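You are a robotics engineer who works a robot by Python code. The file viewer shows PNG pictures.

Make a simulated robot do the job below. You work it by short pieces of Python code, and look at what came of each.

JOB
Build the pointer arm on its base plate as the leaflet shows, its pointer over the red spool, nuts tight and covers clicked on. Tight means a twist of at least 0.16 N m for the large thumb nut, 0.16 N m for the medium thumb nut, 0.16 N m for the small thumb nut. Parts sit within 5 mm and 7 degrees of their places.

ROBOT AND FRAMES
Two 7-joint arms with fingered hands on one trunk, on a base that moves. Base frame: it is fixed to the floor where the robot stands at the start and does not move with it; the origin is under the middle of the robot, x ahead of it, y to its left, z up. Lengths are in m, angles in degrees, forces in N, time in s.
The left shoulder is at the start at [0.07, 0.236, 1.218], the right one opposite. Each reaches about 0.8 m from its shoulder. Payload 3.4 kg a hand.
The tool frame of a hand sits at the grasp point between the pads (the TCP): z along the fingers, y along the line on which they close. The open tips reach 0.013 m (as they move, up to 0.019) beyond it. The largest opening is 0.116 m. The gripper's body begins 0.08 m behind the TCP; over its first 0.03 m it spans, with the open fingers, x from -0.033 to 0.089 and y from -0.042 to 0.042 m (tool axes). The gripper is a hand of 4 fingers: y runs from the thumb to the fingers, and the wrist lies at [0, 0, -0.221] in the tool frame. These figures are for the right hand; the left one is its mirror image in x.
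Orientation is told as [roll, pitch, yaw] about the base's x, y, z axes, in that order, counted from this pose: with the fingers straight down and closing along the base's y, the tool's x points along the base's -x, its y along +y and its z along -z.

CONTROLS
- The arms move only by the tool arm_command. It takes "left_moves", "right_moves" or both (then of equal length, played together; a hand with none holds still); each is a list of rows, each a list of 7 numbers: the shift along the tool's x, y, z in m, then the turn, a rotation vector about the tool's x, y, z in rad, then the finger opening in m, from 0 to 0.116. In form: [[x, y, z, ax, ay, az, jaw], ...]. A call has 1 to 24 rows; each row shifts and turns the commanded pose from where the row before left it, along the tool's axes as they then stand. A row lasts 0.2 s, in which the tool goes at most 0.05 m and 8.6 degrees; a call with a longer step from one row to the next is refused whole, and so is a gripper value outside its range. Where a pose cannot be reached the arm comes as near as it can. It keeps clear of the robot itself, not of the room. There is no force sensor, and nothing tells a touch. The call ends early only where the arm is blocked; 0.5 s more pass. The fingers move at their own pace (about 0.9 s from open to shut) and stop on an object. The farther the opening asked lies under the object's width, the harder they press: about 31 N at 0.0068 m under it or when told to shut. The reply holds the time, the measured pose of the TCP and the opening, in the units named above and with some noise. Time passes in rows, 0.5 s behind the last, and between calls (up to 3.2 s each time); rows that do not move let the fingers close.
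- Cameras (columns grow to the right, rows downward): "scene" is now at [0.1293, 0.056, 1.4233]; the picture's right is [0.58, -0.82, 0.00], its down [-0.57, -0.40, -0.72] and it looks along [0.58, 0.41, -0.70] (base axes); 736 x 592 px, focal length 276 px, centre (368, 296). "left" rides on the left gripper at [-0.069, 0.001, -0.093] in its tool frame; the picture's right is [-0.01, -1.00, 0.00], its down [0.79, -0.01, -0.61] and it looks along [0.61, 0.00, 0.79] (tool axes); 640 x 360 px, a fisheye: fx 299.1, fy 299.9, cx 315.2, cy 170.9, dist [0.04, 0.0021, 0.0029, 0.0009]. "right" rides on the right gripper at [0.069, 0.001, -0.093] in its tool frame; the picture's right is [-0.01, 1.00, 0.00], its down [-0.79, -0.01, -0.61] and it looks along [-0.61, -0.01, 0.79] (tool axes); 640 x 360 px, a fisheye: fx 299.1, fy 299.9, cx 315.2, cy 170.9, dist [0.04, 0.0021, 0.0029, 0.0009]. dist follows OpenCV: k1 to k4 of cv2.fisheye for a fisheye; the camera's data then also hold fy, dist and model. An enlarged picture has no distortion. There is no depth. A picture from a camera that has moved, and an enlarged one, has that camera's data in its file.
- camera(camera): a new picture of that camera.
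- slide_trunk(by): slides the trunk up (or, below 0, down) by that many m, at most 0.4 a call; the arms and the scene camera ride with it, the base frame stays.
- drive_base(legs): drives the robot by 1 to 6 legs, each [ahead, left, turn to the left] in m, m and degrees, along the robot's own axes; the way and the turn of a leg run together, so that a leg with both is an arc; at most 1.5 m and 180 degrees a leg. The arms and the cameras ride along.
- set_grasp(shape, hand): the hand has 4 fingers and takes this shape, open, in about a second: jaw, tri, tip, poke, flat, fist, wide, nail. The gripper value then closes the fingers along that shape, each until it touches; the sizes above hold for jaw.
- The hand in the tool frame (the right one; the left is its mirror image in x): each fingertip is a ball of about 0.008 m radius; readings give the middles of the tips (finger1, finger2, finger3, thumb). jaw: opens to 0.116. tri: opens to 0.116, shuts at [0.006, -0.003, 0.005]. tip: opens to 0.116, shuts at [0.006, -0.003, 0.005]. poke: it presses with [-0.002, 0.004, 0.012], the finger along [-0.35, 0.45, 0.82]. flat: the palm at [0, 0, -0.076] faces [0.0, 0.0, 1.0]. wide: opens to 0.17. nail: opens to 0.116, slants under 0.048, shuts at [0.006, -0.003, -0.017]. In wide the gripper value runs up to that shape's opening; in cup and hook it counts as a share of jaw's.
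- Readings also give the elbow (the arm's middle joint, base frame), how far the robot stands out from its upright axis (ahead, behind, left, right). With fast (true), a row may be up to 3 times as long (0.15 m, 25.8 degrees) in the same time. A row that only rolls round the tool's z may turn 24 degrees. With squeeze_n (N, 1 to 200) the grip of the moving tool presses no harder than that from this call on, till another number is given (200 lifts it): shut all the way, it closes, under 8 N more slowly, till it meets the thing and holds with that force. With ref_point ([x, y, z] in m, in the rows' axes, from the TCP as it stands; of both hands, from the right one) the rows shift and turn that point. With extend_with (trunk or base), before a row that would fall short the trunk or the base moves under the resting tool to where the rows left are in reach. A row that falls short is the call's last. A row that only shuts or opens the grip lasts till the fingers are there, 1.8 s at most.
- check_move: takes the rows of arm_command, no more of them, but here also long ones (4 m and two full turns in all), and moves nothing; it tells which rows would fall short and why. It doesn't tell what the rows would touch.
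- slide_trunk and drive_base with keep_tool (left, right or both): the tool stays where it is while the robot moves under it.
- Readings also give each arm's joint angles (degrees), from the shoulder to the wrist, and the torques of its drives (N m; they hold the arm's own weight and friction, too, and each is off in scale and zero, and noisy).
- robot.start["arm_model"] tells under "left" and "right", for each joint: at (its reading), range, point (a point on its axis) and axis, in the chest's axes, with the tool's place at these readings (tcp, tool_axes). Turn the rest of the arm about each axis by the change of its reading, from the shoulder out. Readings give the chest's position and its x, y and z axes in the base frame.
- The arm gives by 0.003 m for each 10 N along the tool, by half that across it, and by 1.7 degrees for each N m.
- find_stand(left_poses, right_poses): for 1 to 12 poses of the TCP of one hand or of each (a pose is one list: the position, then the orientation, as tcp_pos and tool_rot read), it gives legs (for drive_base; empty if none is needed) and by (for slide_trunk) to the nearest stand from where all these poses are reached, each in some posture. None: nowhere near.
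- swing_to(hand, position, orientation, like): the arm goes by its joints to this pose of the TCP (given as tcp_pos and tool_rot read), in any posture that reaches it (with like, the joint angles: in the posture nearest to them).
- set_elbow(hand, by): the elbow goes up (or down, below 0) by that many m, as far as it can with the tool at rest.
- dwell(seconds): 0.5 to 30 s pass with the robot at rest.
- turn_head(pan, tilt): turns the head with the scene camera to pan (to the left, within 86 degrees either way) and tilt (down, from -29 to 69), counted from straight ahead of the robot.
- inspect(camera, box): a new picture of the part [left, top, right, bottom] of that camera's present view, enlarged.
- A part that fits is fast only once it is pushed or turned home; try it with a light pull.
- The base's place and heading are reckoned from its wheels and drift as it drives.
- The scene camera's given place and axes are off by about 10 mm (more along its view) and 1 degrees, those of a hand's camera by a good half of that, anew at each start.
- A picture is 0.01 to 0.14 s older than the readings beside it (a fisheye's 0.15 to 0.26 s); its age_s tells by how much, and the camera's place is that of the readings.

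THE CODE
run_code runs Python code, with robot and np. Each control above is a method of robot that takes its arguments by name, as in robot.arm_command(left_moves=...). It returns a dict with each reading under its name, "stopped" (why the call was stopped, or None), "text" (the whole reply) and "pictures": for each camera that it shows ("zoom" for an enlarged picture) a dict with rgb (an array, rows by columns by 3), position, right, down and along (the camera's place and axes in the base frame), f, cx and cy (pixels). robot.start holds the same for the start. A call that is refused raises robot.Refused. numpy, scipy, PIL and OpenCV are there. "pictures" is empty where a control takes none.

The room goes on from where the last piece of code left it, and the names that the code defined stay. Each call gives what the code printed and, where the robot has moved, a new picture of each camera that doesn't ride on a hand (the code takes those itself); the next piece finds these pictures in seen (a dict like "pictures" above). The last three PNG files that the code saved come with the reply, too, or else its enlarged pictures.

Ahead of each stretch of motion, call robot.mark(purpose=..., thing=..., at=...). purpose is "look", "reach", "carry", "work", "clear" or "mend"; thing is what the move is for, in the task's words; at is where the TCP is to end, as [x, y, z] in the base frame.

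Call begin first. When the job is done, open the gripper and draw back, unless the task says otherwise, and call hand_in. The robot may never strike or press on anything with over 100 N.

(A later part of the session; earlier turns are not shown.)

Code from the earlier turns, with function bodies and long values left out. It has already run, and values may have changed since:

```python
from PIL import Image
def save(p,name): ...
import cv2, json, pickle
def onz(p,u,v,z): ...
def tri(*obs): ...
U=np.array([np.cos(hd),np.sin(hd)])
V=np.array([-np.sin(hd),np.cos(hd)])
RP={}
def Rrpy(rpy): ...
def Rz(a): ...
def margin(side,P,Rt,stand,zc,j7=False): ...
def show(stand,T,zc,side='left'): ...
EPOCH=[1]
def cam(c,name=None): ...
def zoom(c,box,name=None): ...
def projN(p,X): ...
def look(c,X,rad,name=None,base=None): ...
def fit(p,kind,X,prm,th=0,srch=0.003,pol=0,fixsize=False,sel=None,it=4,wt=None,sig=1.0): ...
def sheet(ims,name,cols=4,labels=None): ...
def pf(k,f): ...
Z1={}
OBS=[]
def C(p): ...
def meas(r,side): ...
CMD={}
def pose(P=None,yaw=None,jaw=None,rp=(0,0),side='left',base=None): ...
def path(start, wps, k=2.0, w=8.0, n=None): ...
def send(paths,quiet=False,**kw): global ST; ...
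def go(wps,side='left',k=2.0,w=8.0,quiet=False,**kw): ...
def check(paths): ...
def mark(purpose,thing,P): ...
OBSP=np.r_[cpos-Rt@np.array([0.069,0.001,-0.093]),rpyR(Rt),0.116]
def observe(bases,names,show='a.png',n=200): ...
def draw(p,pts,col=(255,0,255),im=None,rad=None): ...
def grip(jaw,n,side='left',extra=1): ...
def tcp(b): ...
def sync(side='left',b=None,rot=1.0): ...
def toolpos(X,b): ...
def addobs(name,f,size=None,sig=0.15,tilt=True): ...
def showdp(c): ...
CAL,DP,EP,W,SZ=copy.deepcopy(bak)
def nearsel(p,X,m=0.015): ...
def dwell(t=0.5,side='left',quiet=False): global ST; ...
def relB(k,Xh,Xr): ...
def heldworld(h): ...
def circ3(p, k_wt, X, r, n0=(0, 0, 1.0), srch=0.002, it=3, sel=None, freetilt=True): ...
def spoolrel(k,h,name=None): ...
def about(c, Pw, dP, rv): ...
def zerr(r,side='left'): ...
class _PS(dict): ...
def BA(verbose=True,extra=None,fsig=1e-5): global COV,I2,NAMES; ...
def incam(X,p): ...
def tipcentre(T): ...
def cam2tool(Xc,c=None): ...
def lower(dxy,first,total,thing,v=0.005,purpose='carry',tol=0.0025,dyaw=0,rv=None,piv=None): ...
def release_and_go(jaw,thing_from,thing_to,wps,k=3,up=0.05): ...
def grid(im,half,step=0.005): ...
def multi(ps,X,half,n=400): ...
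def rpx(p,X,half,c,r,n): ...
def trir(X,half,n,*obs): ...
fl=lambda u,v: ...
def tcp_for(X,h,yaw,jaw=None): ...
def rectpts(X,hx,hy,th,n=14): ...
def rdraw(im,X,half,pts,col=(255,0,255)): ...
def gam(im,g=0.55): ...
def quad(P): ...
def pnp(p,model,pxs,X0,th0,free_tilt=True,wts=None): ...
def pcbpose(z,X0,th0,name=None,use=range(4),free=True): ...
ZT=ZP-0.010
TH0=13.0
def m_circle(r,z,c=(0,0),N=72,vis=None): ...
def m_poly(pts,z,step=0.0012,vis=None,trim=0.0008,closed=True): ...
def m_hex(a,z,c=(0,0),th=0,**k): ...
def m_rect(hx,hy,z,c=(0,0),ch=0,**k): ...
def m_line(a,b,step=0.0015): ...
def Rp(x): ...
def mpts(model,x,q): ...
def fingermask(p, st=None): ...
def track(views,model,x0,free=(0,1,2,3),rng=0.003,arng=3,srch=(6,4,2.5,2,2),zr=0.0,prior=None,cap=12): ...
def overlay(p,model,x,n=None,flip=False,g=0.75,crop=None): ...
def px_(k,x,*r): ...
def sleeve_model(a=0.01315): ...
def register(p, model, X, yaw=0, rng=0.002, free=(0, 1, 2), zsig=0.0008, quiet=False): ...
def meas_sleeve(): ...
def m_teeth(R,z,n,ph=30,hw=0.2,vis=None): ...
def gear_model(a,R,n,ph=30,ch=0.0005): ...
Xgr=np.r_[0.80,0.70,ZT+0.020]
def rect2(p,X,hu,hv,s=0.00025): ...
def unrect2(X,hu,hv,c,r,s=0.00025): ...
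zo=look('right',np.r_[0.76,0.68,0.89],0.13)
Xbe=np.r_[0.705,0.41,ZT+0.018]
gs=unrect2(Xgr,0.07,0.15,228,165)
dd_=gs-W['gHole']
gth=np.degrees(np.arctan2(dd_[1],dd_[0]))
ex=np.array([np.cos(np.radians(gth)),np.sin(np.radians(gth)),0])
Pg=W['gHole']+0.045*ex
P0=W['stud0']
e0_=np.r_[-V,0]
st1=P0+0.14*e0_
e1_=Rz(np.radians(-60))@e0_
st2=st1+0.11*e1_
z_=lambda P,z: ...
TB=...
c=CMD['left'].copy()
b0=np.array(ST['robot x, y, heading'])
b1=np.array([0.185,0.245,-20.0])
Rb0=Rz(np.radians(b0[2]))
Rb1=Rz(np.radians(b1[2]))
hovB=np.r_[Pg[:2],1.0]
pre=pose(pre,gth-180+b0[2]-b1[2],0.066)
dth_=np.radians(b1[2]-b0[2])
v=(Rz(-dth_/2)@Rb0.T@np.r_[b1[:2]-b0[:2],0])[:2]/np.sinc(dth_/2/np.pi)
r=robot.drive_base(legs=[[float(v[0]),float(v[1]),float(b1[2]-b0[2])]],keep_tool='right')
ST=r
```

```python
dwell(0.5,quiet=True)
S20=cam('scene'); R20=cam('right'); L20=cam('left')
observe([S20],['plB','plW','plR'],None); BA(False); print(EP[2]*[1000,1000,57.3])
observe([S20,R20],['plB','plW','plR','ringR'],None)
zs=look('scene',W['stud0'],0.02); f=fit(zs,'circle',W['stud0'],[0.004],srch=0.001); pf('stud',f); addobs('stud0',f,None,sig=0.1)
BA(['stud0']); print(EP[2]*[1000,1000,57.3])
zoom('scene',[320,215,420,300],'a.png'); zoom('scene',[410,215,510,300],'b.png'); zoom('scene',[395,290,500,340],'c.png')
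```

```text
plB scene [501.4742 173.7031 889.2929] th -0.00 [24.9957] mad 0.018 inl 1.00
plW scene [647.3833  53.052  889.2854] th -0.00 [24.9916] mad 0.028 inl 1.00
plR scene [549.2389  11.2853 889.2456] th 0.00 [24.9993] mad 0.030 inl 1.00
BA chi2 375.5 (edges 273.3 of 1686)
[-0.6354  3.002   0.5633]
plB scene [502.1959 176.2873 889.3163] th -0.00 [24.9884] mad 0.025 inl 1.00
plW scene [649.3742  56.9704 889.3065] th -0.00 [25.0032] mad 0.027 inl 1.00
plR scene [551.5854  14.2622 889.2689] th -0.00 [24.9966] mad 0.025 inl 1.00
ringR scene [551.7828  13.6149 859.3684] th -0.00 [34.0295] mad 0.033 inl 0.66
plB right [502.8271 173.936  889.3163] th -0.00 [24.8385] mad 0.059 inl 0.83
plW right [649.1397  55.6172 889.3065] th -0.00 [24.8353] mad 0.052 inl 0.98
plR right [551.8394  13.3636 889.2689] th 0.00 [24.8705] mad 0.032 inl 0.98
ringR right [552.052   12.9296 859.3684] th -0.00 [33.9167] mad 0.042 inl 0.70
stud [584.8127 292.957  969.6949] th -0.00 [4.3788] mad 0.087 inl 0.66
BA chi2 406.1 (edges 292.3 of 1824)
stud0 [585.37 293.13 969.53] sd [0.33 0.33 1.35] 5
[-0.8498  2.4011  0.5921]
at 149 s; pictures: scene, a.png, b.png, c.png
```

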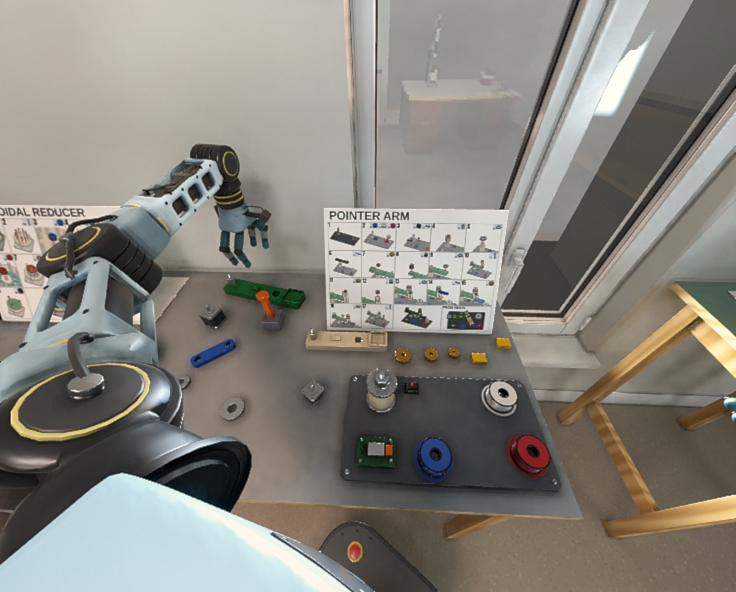

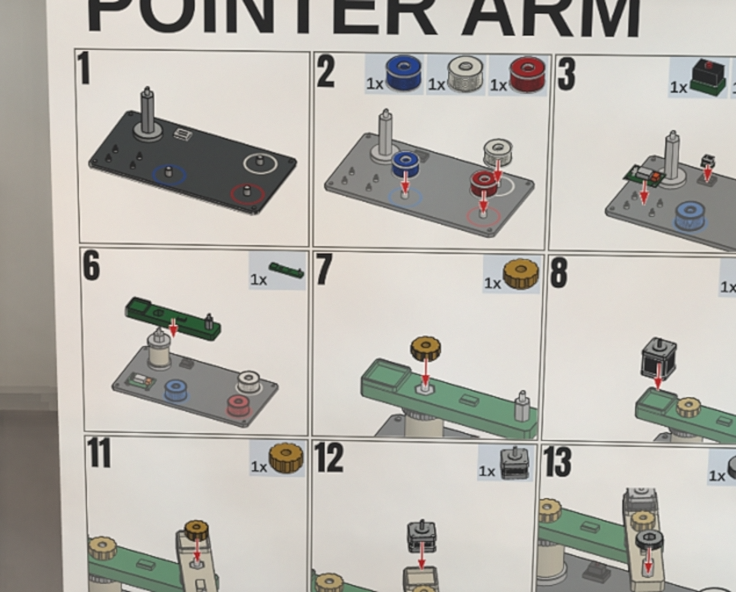

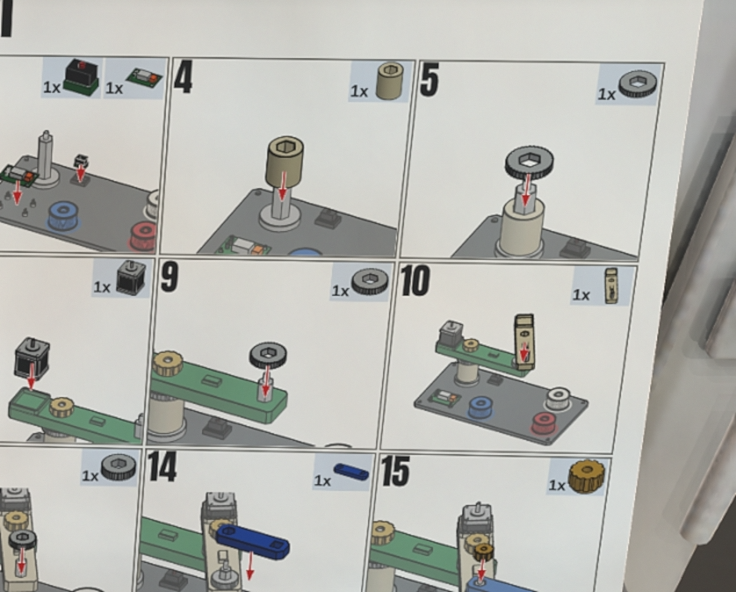

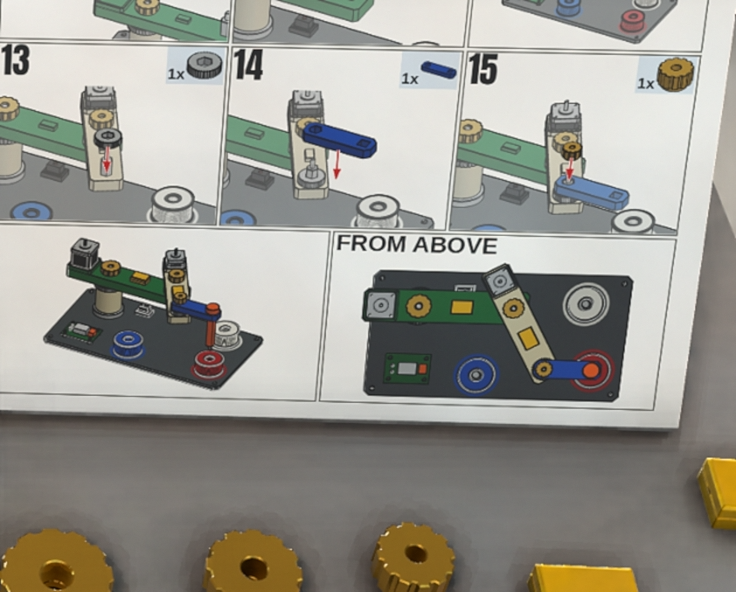

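```python
OBS[:]=[o for o in OBS if not(o['n']=='stud0' and o['p']['ep']==2)]; BA(False)
for s_ in ('left','right'): CMD[s_][5]=meas(ST,s_)[5]; sync(s_)
print(CMD)
save(L20,'a.png'); zg=look('left',W['gHole']+0.04*ex,0.10); zgs=look('scene',W['gHole']+0.04*ex,0.12)
sheet([rect2(zg,Xgr,0.07,0.15),rect2(zgs,Xgr,0.07,0.15)],'b.png',1)
for k,X,rd in (('motL',RP['motL'],0.05),('ptr',np.r_[0.7143,0.6148,0.92],0.07),('blue',RP['blue'],0.06),('beige',RP['beige'],0.11),('gearM',RP['gearM'],0.035),('motS',RP['motS'],0.035),('nutL',RP['nutL'],0.03),('nutM',RP['nutM'],0.03),('nutS',RP['nutS'],0.03),('cov1',RP['cov1'],0.03),('cov2',RP['cov2'],0.03)):
    Z1[k,'S20']=look('scene',X,rd)
Z1['motL','L20']=look('left',RP['motL'],0.045); Z1['ptr','L20']=look('left',np.r_[0.7143,0.6148,0.93],0.05)
```

```text
BA chi2 400.7 (edges 292.1 of 1824)
{'left': array([  0.8132,   0.6982,   1.0005,   0.0812,   0.1231, -91.2226,   0.066 ]), 'right': array([  0.5437,  -0.1831,   1.0504,  -0.0875, -43.6573,  85.8887,   0.116 ])}
at 149 s; pictures: a.png, b.png
```

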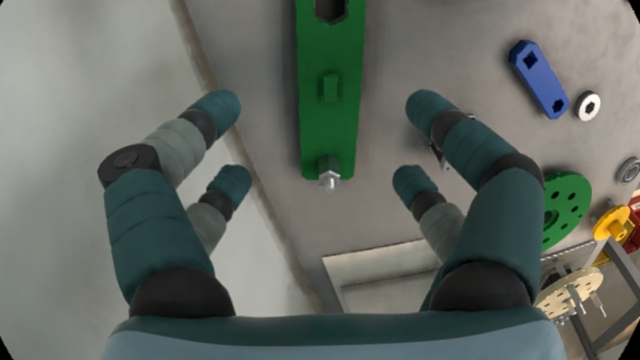

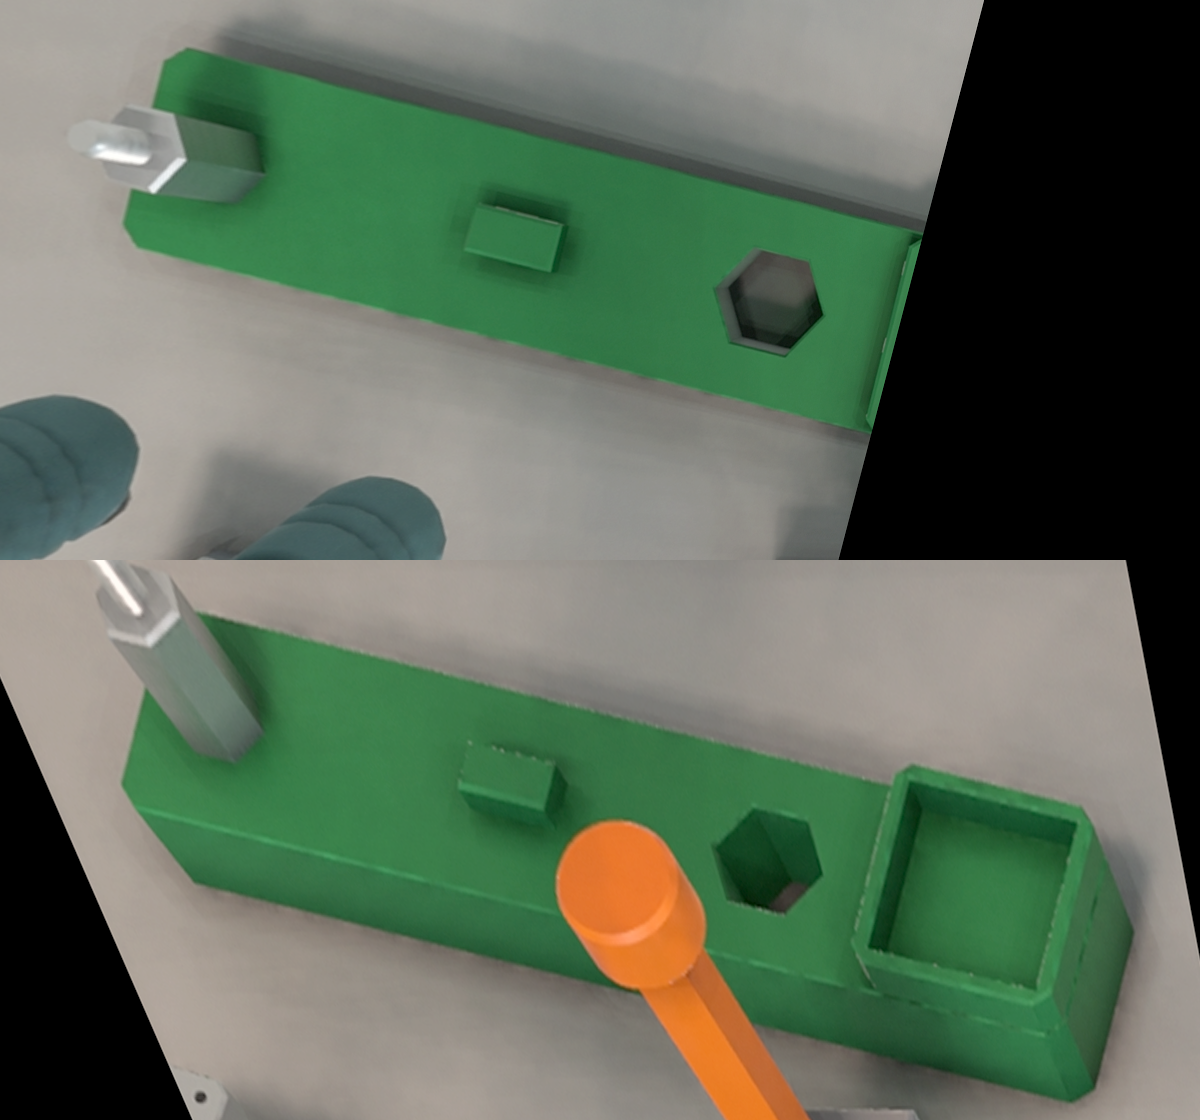

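```python
def rectL(p,x,xr,yr,z=0,s=0.0002,tick=0.01):
    gx=np.arange(xr[0],xr[1],s); gy=np.arange(yr[1],yr[0],-s); a,b=np.meshgrid(gx,gy)
    P=np.c_[a.ravel(),b.ravel(),np.full(a.size,z)]@Rp(x).T+x[:3]; px=projN(C(p),P).astype(np.float32)
    im=gam(cv2.remap(p['rgb'],px[:,0].reshape(a.shape),px[:,1].reshape(a.shape),cv2.INTER_CUBIC),0.7)
    for t in np.arange(np.ceil(xr[0]/tick)*tick,xr[1],tick): c=int(round((t-xr[0])/s)); cv2.line(im,(c,0),(c,8),(255,255,0),1); cv2.putText(im,'%d'%round(t*1000),(c-8,20),0,0.35,(255,255,0),1)
    for t in np.arange(np.ceil(yr[0]/tick)*tick,yr[1],tick): c=int(round((yr[1]-t)/s)); cv2.line(im,(0,c),(8,c),(255,255,0),1); cv2.putText(im,'%d'%round(t*1000),(10,c+4),0,0.35,(255,255,0),1)
    return im
def link_model(hw,x0,x1,a,ch=0.005):
    return [m_poly([(x0,-hw),(x1-ch,-hw),(x1,-hw+ch),(x1,hw-ch),(x1-ch,hw),(x0,hw)],0,step=0.003,closed=False),m_hex(a,0,th=30)]
MGL=link_model(0.0248,-0.025,0.162,0.0122)
x0=np.r_[unrect2(Xgr,0.07,0.15,769,302),89.4]
x,mad,us=track([zg,zgs],MGL,x0,rng=0.001,arng=0.4); px_('both',x,mad,us,(x[2]-ZT)*1000); xgl=x
x1,mad,us=track([Z1['green','scene'],Z1['green','right'],zgs],MGL,x0,rng=0.001,arng=0.4); px_('far',x1,mad,us,(x1[2]-ZT)*1000)
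sheet([rectL(zg,x,(-0.09,0.17),(-0.035,0.035)),rectL(zgs,x1,(-0.09,0.17),(-0.035,0.035)),rectL(zgs,x1,(-0.09,0.17),(-0.035,0.035),z=0.010)],'a.png',1)
zo=look('right',x[:3]+0.06*ex,0.07)
Image.fromarray(overlay(zo,MGL+[m_line((0.02,0.025,-0.02),(0.157,0.025,-0.02)),m_hex(0.009,0.03,c=(0.14,0),th=30),m_circle(0.003,0.045,c=(0.14,0),N=16),m_rect(0.011,0.006,0.006,c=(0.065,0))],x1,flip=True)).save('b.png')
```

```text
both [804.   657.22 870.15] yaw 89.23 tilt [0. 0.] 0.74 0.82 20.87
far [803.82 655.52 870.66] yaw 89.15 tilt [0. 0.] 0.45 0.9 21.38
at 149 s; pictures: a.png, b.png
```

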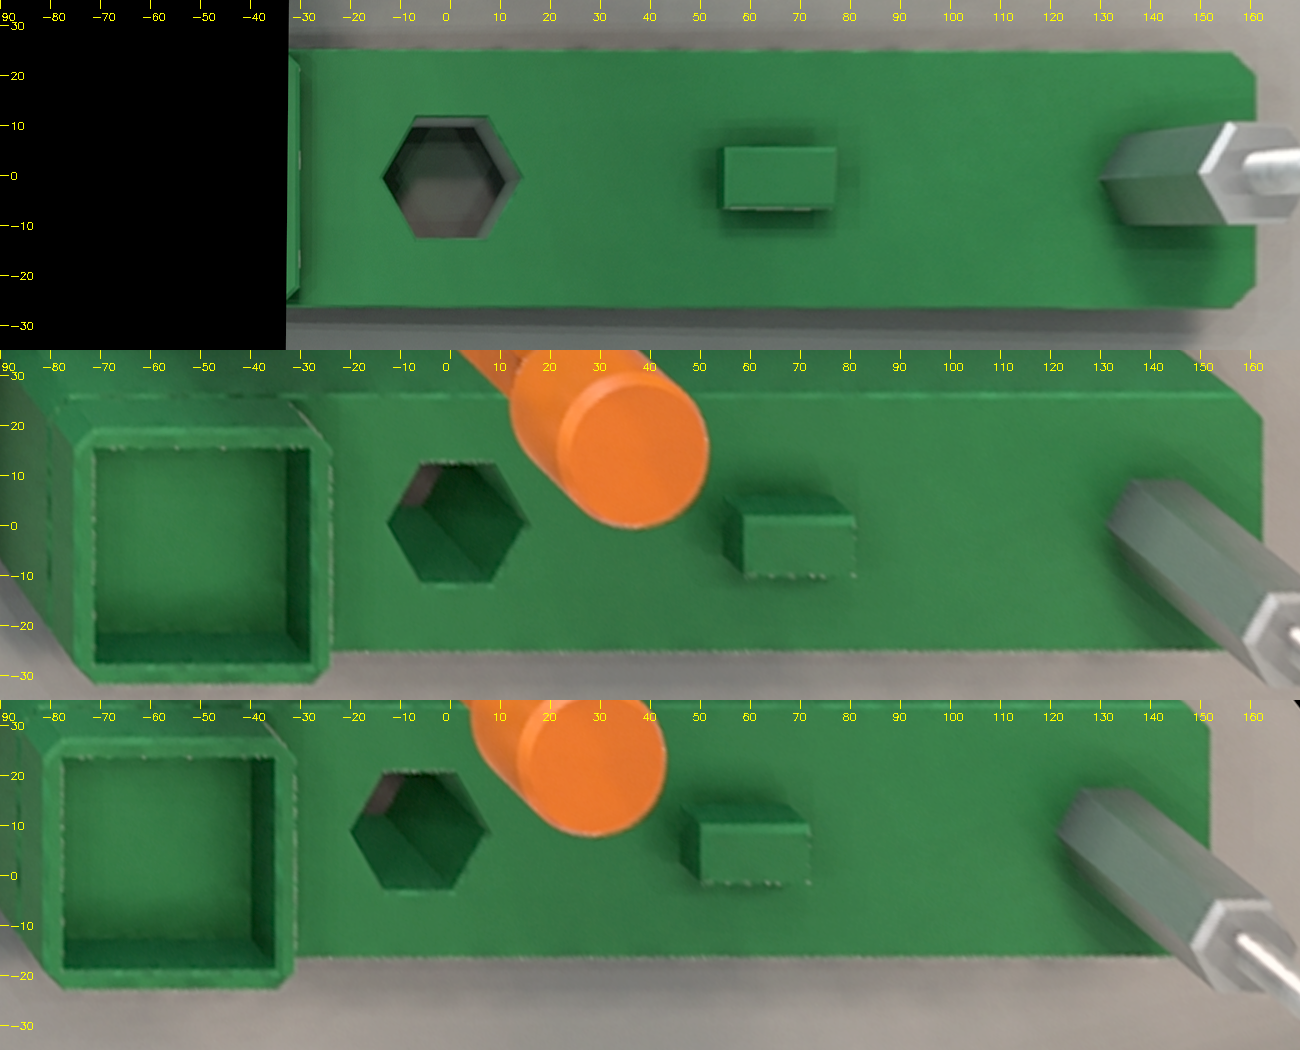

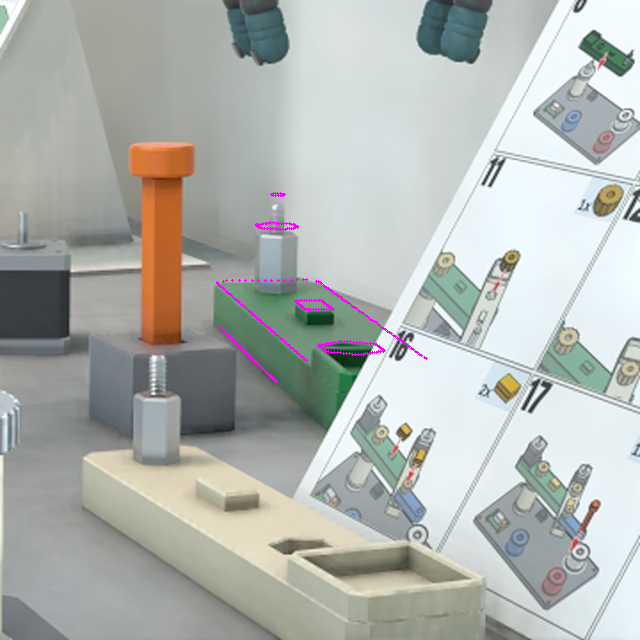

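```python
MGL=link_model(0.0255,-0.025,0.1617,0.01225)+[m_rect(0.011,0.006,0.005,c=(0.065,0))]
xgl=np.r_[0.8040,0.6570,ZT+0.020,89.2,0,0]
tgt=pose(xgl[:3]+Rp(xgl)@[0.045,0,-0.004],xgl[3]-180,0.064); mark('reach','green link',tgt)
pth=path(CMD['left'],[(pose(tgt[:3]+[0,0,0.05],tgt[5],0.064),0.04),(tgt,0.018)],k=2.5); check({'left':pth}); send({'left':pth}); dwell(0.5)
cam('left','a.png')
def link_views(): return [zoom('left',[225,0,415,150]),zoom('left',[240,140,400,300])]
vs=link_views(); x,mad,us=track(vs,MGL,xgl,rng=0.003,arng=0.5,zr=0.0015); px_('link',x,mad,us); print(toolpos(x[:3],vs[0])*1000,x[3]-tcp(vs[0])[5])
sheet([overlay(v,MGL,x) for v in vs],'b.png',2)
```

```text
check 8 rows: every row is in reach
left fingertips at the last pose, as now bent (base frame): [[0.85, 0.677, 0.861], [0.851, 0.715, 0.86], [0.769, 0.717, 0.861], [0.769, 0.679, 0.861]]
t 151.4 left at [804.7 700.9 866.9] [ -0.2   0.1 -90.7] err [ 0.  -1.1  1.6] [-0.2  0.1  0.1] open 64.0 q [ 48  72 -56  50  85 -77  -6] tq [7.83, 9.76, 4.2, 0.58, 0.11, -0.01, -0.07] chest z 1.2178
dwell t 151.9 err [-0.1 -1.3  1.4] [-0.1  0.1  0.1] open 64.0 tq [7.85, 9.93, 4.08, 0.59, 0.0, -0.06, -0.05] chest [0.1927, 0.2434, 1.2178]
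link [804.46 657.83 868.5 ] yaw 89.22 tilt [0. 0.] 0.23 0.4
[-42.7472   0.6045  -2.7536] 179.89216832391185
at 152 s; pictures: scene, a.png, b.png
```

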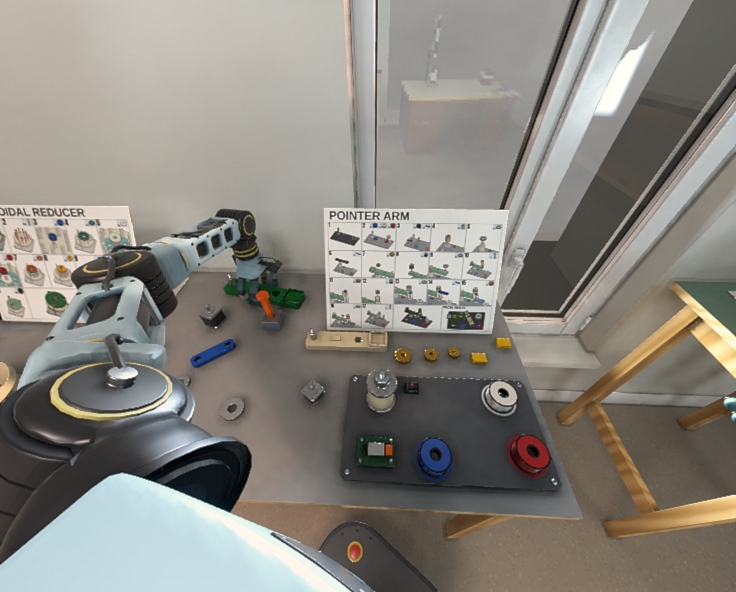

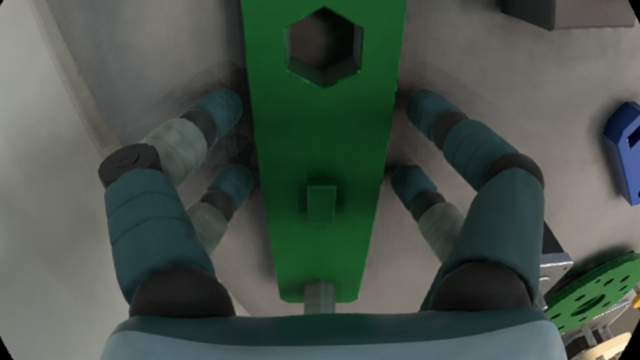

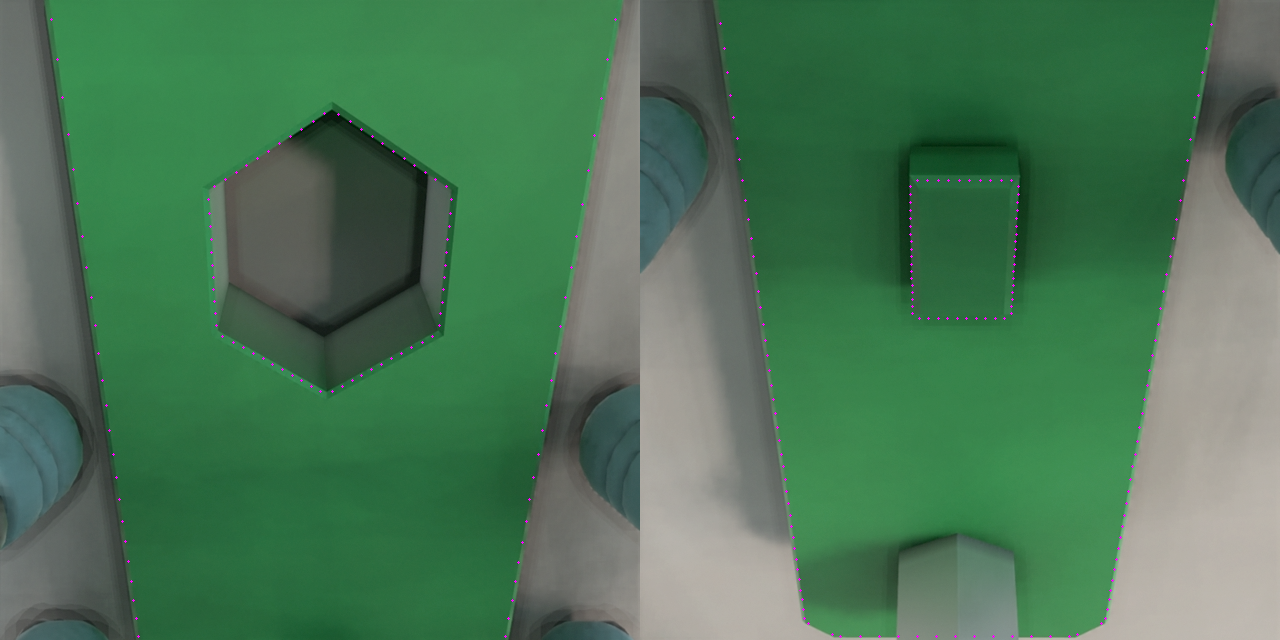

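```python
def link_model(hw,x0,x1,a,ch=0.005,e=0.0006):
    o=lambda hw,x1,z,vis:m_poly([(x0,-hw),(x1-ch,-hw),(x1,-hw+ch),(x1,hw-ch),(x1-ch,hw),(x0,hw)],z,step=0.003,closed=False,vis=vis)
    return [o(hw-e,x1-e,0,None),o(hw,x1,-e,'outch'),m_hex(a+e,0,th=30),m_hex(a,-e,th=30,vis='inch')]
MGL=link_model(0.0255,-0.025,0.162,0.0122)
r=grip(0.0,25); print(r['left_fingertips'])
vs=link_views(); x,mad,us=track(vs,MGL,x,rng=0.002,arng=0.5,zr=0.001); px_('link',x,mad,us); hL=toolpos(x[:3],vs[0]); dth=x[3]-tcp(vs[0])[5]; print(hL*1000,dth)
sheet([overlay(v,MGL,x) for v in vs],'b.png',2)
sync('left',vs[0]); c=CMD['left'].copy()
ZH0=W['stud0'][2]-0.015
hov=tcp_for(np.r_[W['stud0'][:2],ZH0+0.007+0.020],hL,TH0-90-dth); print(hov)
wps=[(pose(c[:3]+[-0.005,0,0.14]),0.03),(pose([0.74,0.62,1.012],-108),0.04),(pose([0.62,0.40,1.012],-205),0.04),(pose(hov[:3]+[0,0,0.026],hov[5]),0.03),(hov,0.008)]
pth=path(c,wps,k=2.5); check({'left':pth})
def corners(q,h,dth,xr,hw,zr):
    R=Rrpy(q[3:6]); o=q[:3]+R@h; Rl=Rz(np.radians(q[5]+dth)); return np.array([o+Rl@[a,b,zz] for a in np.linspace(*xr,9) for b in (-hw,hw) for zz in zr])
def leafdist(P):
    u=P[:,:2]@U; v=P[:,:2]@V; dz=P[:,2]-ZT; n=(0.825+dz*0.58-u)*0.865; return np.where(n>0,np.hypot(n,np.maximum(v-0.292,0)),np.maximum(v-0.292,0)).min()
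for q in pth:
    P=corners(q,hL,dth,(-0.082,0.162),0.0255,(-0.02,0.01)); dp=np.hypot(np.maximum(np.linalg.norm(P[:,:2]-[0.7143,0.6148],axis=1)-0.016,0),np.maximum(P[:,2]-0.964,0)).min()
    print(np.round(q[:3],3),round(q[5]),'wall %.3f leaf %.3f ptr %.3f'%(1.05-(P[:,:2]@U).max(),leafdist(P),dp))
```

```text
t 153.2 left at [804.6 700.8 866.6] [ -0.1   0.1 -90.7] err [-0.1 -1.2  1.3] [-0.1  0.1  0.1] open 45.7 q [ 47  72 -56  50  85 -77  -6] tq [7.65, 10.13, 4.26, 0.57, 0.05, 0.01, -0.04] chest z 1.2178
[[-0.0193, 0.0314, 0.0051], [0.0191, 0.0315, 0.0048], [0.0194, -0.0307, 0.0041], [-0.0188, -0.0298, 0.0042]]
link [804.6  657.52 869.86] yaw 89.22 tilt [0. 0.] 0.25 0.33
[-43.1136   0.6778  -4.2941] 179.91163623343328
[   0.5958    0.2513    0.9773    0.        0.     -256.9116    0.    ]
check 32 rows: every row is in reach
left fingertips at the last pose, as now bent (base frame): [[0.561, 0.262, 0.973], [0.569, 0.225, 0.973], [0.629, 0.238, 0.974], [0.621, 0.275, 0.974]]
[0.804 0.701 0.872] -91 wall 0.052 leaf 0.077 ptr 0.048
[0.804 0.701 0.889] -91 wall 0.052 leaf 0.077 ptr 0.048
[0.803 0.701 0.917] -91 wall 0.053 leaf 0.077 ptr 0.047
[0.802 0.701 0.947] -91 wall 0.054 leaf 0.078 ptr 0.046
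[0.8   0.7   0.976] -91 wall 0.056 leaf 0.078 ptr 0.044
[0.792 0.69  0.997] -93 wall 0.062 leaf 0.070 ptr 0.039
[0.776 0.668 1.008] -98 wall 0.074 leaf 0.056 ptr 0.031
[0.754 0.639 1.01 ] -104 wall 0.091 leaf 0.064 ptr 0.031
[0.737 0.614 1.012] -112 wall 0.101 leaf 0.085 ptr 0.032
[0.726 0.594 1.012] -119 wall 0.107 leaf 0.096 ptr 0.032
[0.716 0.576 1.012] -127 wall 0.112 leaf 0.100 ptr 0.032
[0.706 0.558 1.012] -135 wall 0.119 leaf 0.095 ptr 0.032
[0.697 0.54  1.012] -143 wall 0.128 leaf 0.082 ptr 0.033
[0.687 0.523 1.012] -151 wall 0.140 leaf 0.062 ptr 0.043
[0.677 0.505 1.012] -159 wall 0.154 leaf 0.035 ptr 0.060
[0.667 0.487 1.012] -167 wall 0.170 leaf 0.026 ptr 0.081
[0.658 0.469 1.012] -175 wall 0.181 leaf 0.041 ptr 0.105
[0.648 0.451 1.012] -182 wall 0.195 leaf 0.047 ptr 0.130
[0.638 0.433 1.012] -190 wall 0.211 leaf 0.061 ptr 0.156
[0.629 0.415 1.012] -198 wall 0.229 leaf 0.077 ptr 0.179
[0.621 0.396 1.011] -206 wall 0.247 leaf 0.093 ptr 0.200
[0.616 0.374 1.01 ] -214 wall 0.266 leaf 0.108 ptr 0.216
[0.612 0.352 1.009] -222 wall 0.285 leaf 0.124 ptr 0.225
[0.608 0.329 1.008] -230 wall 0.306 leaf 0.142 ptr 0.227
[0.605 0.307 1.007] -238 wall 0.329 leaf 0.161 ptr 0.230
[0.601 0.284 1.005] -246 wall 0.352 leaf 0.181 ptr 0.236
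[0.598 0.264 1.003] -252 wall 0.374 leaf 0.198 ptr 0.244
[0.596 0.254 0.998] -256 wall 0.386 leaf 0.206 ptr 0.249
[0.596 0.251 0.991] -257 wall 0.387 leaf 0.203 ptr 0.250
[0.596 0.251 0.984] -257 wall 0.387 leaf 0.200 ptr 0.250
[0.596 0.251 0.979] -257 wall 0.387 leaf 0.197 ptr 0.250
[0.596 0.251 0.977] -257 wall 0.387 leaf 0.196 ptr 0.250
at 153 s; pictures: scene, b.png
```

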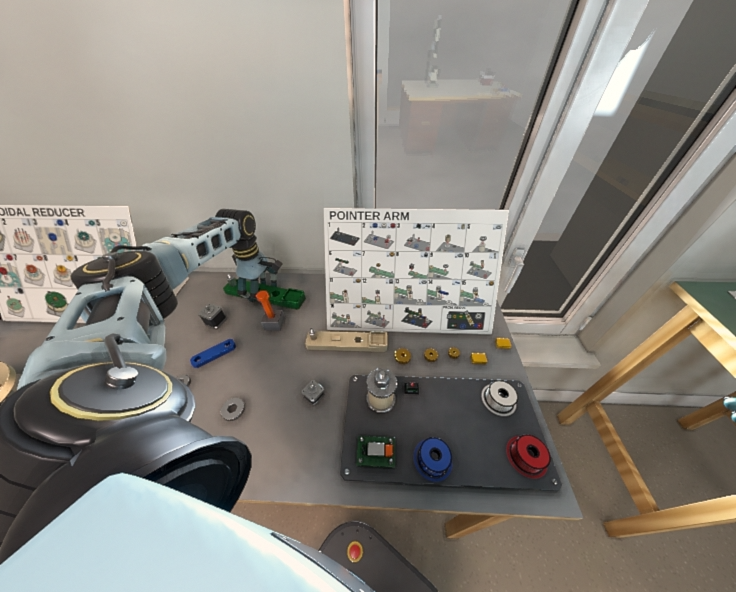

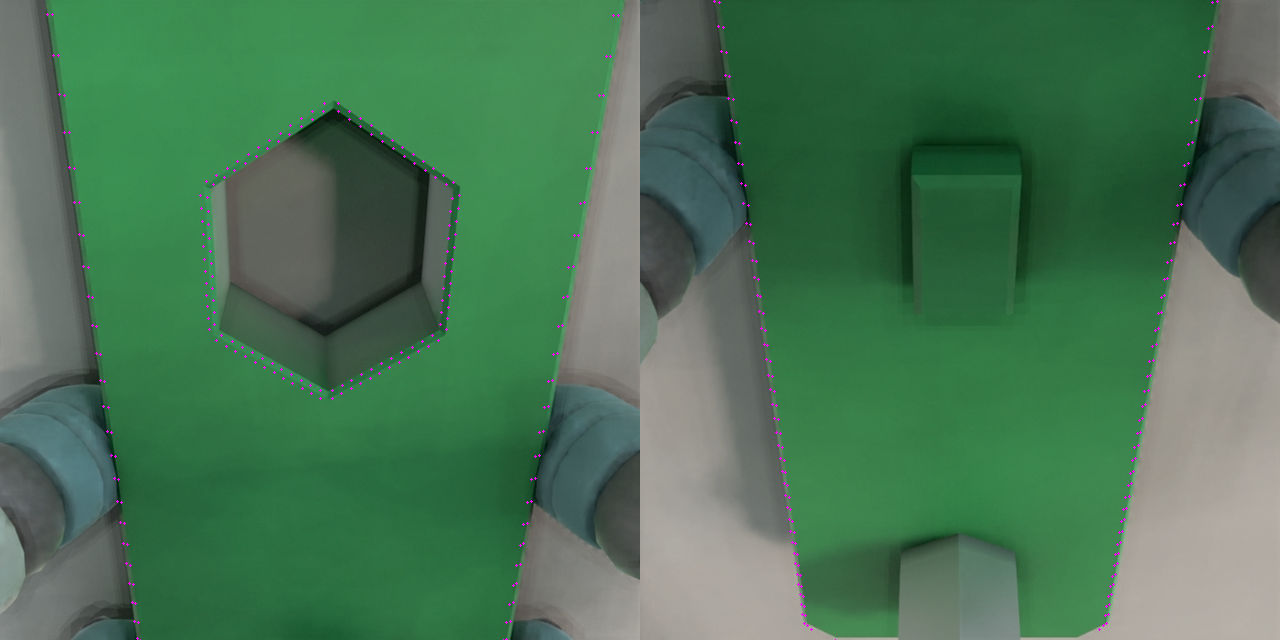

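```python
hL=np.array([-0.0428,0.0007,-0.003]); vsG=vs
hov=tcp_for(np.r_[W['stud0'][:2],ZH0+0.008+0.020],hL,TH0-90-dth); mark('carry','green link',hov)
o0=ST['left_opening']; r=go([(pose(c[:3]+[-0.005,0,0.125]),0.03)],k=2.5)
wps=[(pose([0.73,0.63,1.012],-112),0.04),(pose([0.60,0.43,1.012],-205),0.045),(pose(hov[:3]+[0,0,0.026],hov[5]),0.035),(hov,0.012)]
pth=path(CMD['left'],wps,k=2,w=8.5); print(len(pth),min(leafdist(corners(q,hL,dth,(-0.082,0.162),0.0255,(-0.02,0.01))) for q in pth))
L=cam('left','a.png')
```

```text
t 155.0 left at [798.5 702.3 989.6] [ -0.1   0.1 -90.7] err [-1.   1.6 -1.1] [-0.1   0.1  -0.01] open 45.7 q [ 56  81 -50  61  82 -94  -2] tq [8.1, 8.08, 5.48, 0.74, -0.08, -0.08, -0.09] chest z 1.2178
24 0.044221164337091466
at 155 s; pictures: scene, a.png
```

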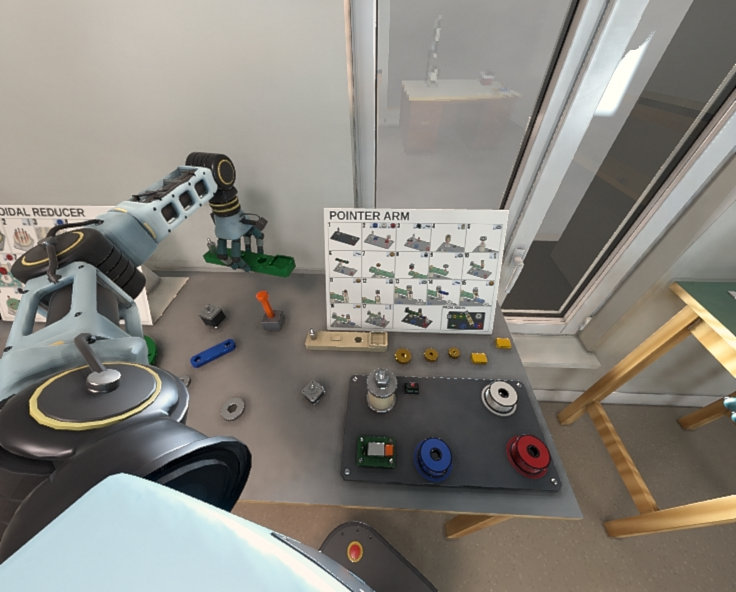

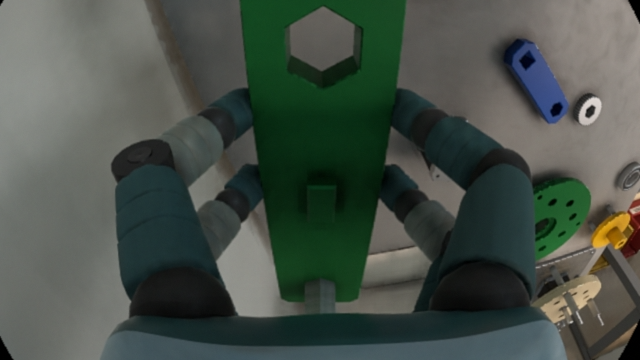

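```python
hov=tcp_for(np.r_[W['stud0'][:2],W['stud0'][2]+0.006+0.020],hL,TH0-90-dth); mark('carry','green link',hov)
wps=[(pose([0.73,0.63,1.012],-112),0.04),(pose([0.60,0.43,1.012],-205),0.045),(pose(hov[:3]+[0,0.002,0.012],hov[5]),0.035),(hov,0.008)]
pth=path(CMD['left'],wps,k=2,w=8.5); print(len(pth)); send({'left':pth}); dwell(0.5)
L21=cam('left','a.png'); vs=link_views(); m=tcp(L21); x0=np.r_[m[:3]+Rrpy(m[3:6])@hL,m[5]+dth]
save(vs[0],'b.png')
zo=look('right',W['stud0'],0.05); zs=look('scene',W['stud0']+[0,-0.03,0],0.12); sheet([zo['rgb'][::-1,::-1],zs['rgb']],'c.png',2)
```

```text
23
t 160.7 left at [594.4 253.8 991.9] [  -0.1    0.2 -257. ] err [-1.4  2.2 -0.7] [-0.1   0.2  -0.09] open 45.5 q [  66   50  -66  126   81 -103  -74] tq [9.6, 1.91, 5.65, 1.27, 0.0, -0.01, -0.1] chest z 1.2149
dwell t 161.2 err [-1.4  2.3 -0.7] [-0.1   0.2  -0.09] open 45.5 tq [10.3, 1.39, 5.48, 1.11, -0.03, -0.05, -0.07] chest [0.1924, 0.2428, 1.2149]
at 161 s; pictures: scene, a.png, b.png, c.png
```

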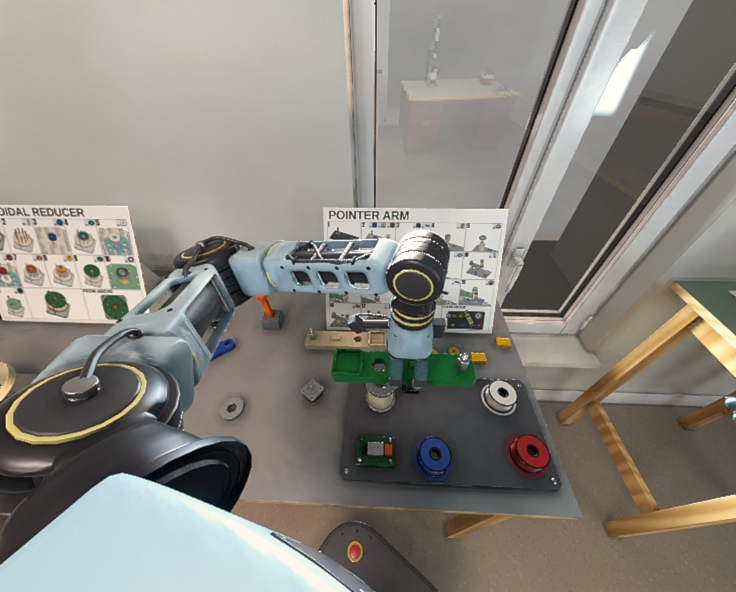

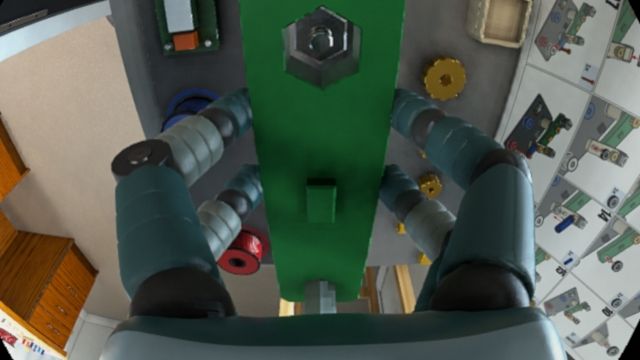

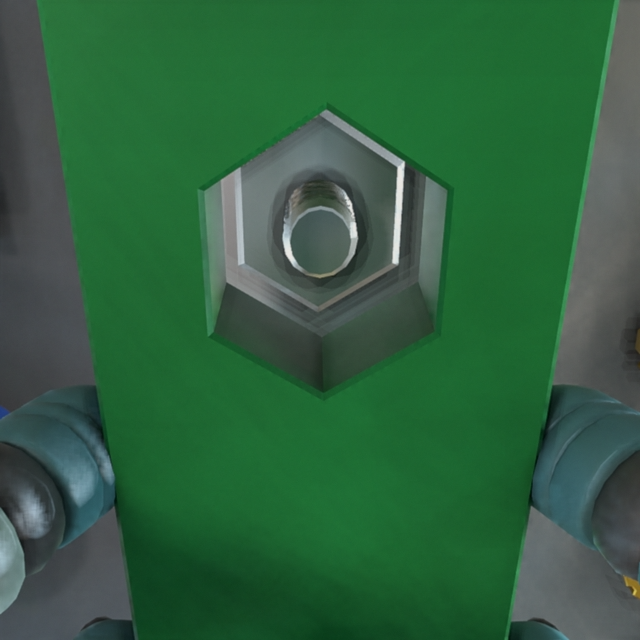

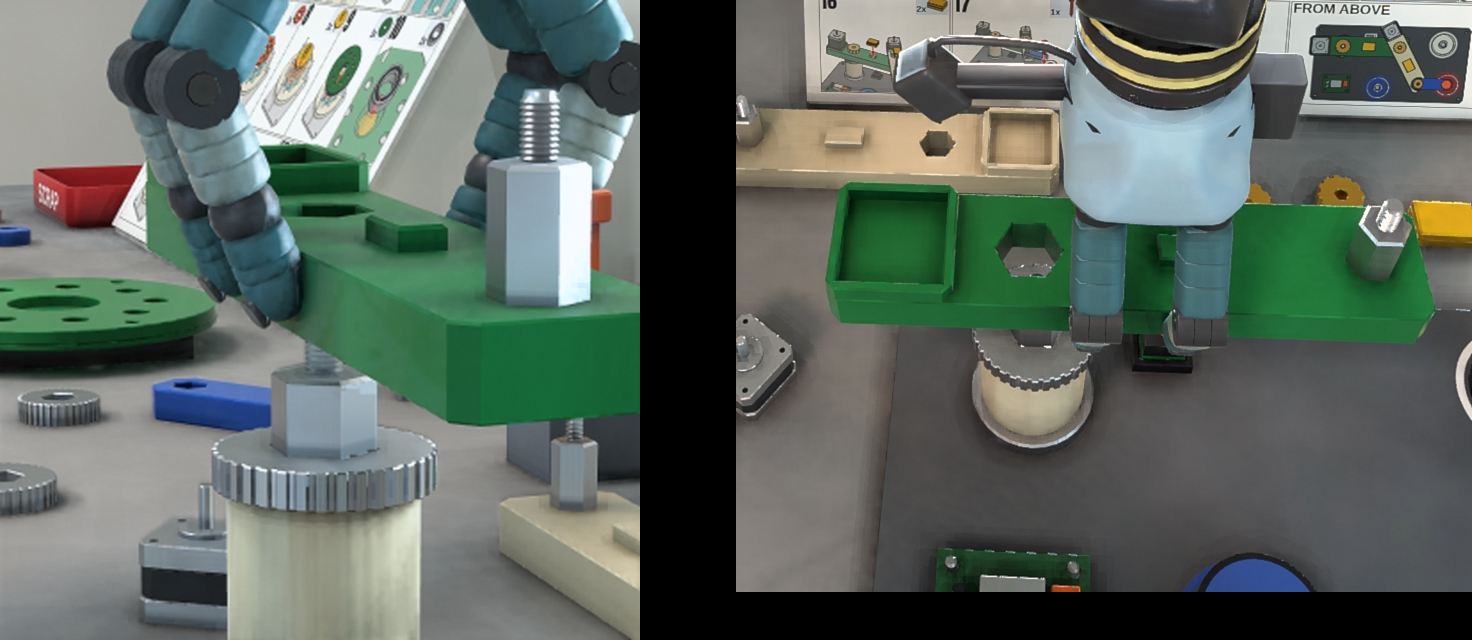

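```python
MPT=[m_hex(0.0111,0,th=0),m_hex(0.0119,-0.0008,th=0,vis='outch')]
def meas_link(M,h,dth,target,MT,tth,name='a.png',box=[270,0,380,100],extra_box=[240,140,400,300],tfree=(0,1,3),trng=0.003):
    z=zoom('left',box); z2=zoom('left',extra_box); m=tcp(z); x0=np.r_[m[:3]+Rrpy(m[3:6])@h,m[5]+dth,m[3]*0,m[4]*0]
    x,mad,us=track([z,z2],M,x0,free=(0,1,3),rng=0.0012,arng=0.4); px_('link',x,mad,us)
    xt,mad,us=track(z,MT,np.r_[target,tth],free=tfree,rng=trng,arng=0); px_('target',xt,mad,us)
    im=overlay(z,M,x); P,T=mpts(MT,xt,C(z)); im=draw(z,P@Rp(xt).T+xt[:3],(0,255,255),im)
    sheet([im,overlay(z2,M,x)],name,2); print('to go',(xt[:3]-x[:3])*1000,'in tool',toolpos(x[:3],z)*1000,'tilt',m[3:5]); return x,xt,z
x,xt,z=meas_link(MGL,hL,dth,np.r_[W['stud0'][:2],ZH0],MPT,TH0)
```

```text
link [583.   295.87 995.72] yaw -76.88 tilt [0. 0.] 0.36 0.29
target [583.92 292.15 954.63] yaw 13.05 tilt [0. 0.] 0.69 0.87
to go [  0.9156  -3.7121 -41.0943] in tool [-42.7191   1.0023  -3.0001] tilt [-0.037   0.0424]
at 161 s; pictures: a.png
```

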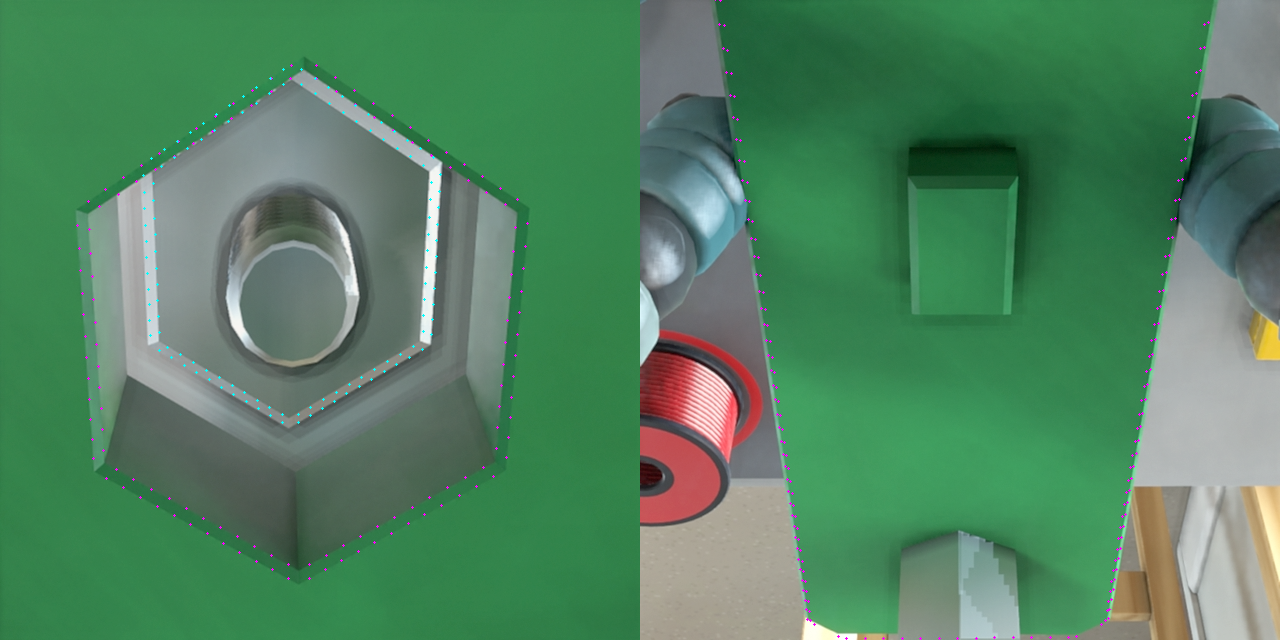

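```python
d=xt[:3]-x[:3]; c=CMD['left'].copy(); q1=c.copy(); q1[:2]+=d[:2]*0.9; q1[2]-=0.003; q=q1.copy(); q[2]=c[2]+d[2]+0.020+0.004; mark('carry','green link',q)
go([(q1,0.004),(q,0.007)],k=1.5); dwell(0.5)
x,xt,z=meas_link(MGL,hL,dth,np.r_[xt[:2],ZH0],MPT,TH0)
zo=look('right',W['stud0'],0.05); Image.fromarray(zo['rgb'][::-1,::-1]).save('b.png')
```

```text
t 162.8 left at [595.5 249.1 977.2] [  -0.1    0.2 -257. ] err [-1.1  0.9  1.7] [-0.1   0.2  -0.09] open 46.0 q [  65   49  -67  126   78 -102  -75] tq [10.0, 0.92, 5.53, 1.61, -0.06, -0.14, -0.07] chest z 1.2149
dwell t 163.3 err [-1.4  0.6  1.9] [-0.1   0.2  -0.09] open 46.0 tq [9.85, 1.3, 5.48, 1.37, -0.08, -0.07, -0.08] chest [0.1924, 0.2428, 1.2149]
link [584.56 291.95 978.88] yaw -76.94 tilt [0. 0.] 0.43 0.27
target [585.44 290.48 954.63] yaw 13.03 tilt [0. 0.] 0.55 0.89
to go [  0.8777  -1.479  -24.2547] in tool [-42.7529   0.8425  -3.    ] tilt [-0.072   0.1728]
at 163 s; pictures: scene, a.png, b.png
```

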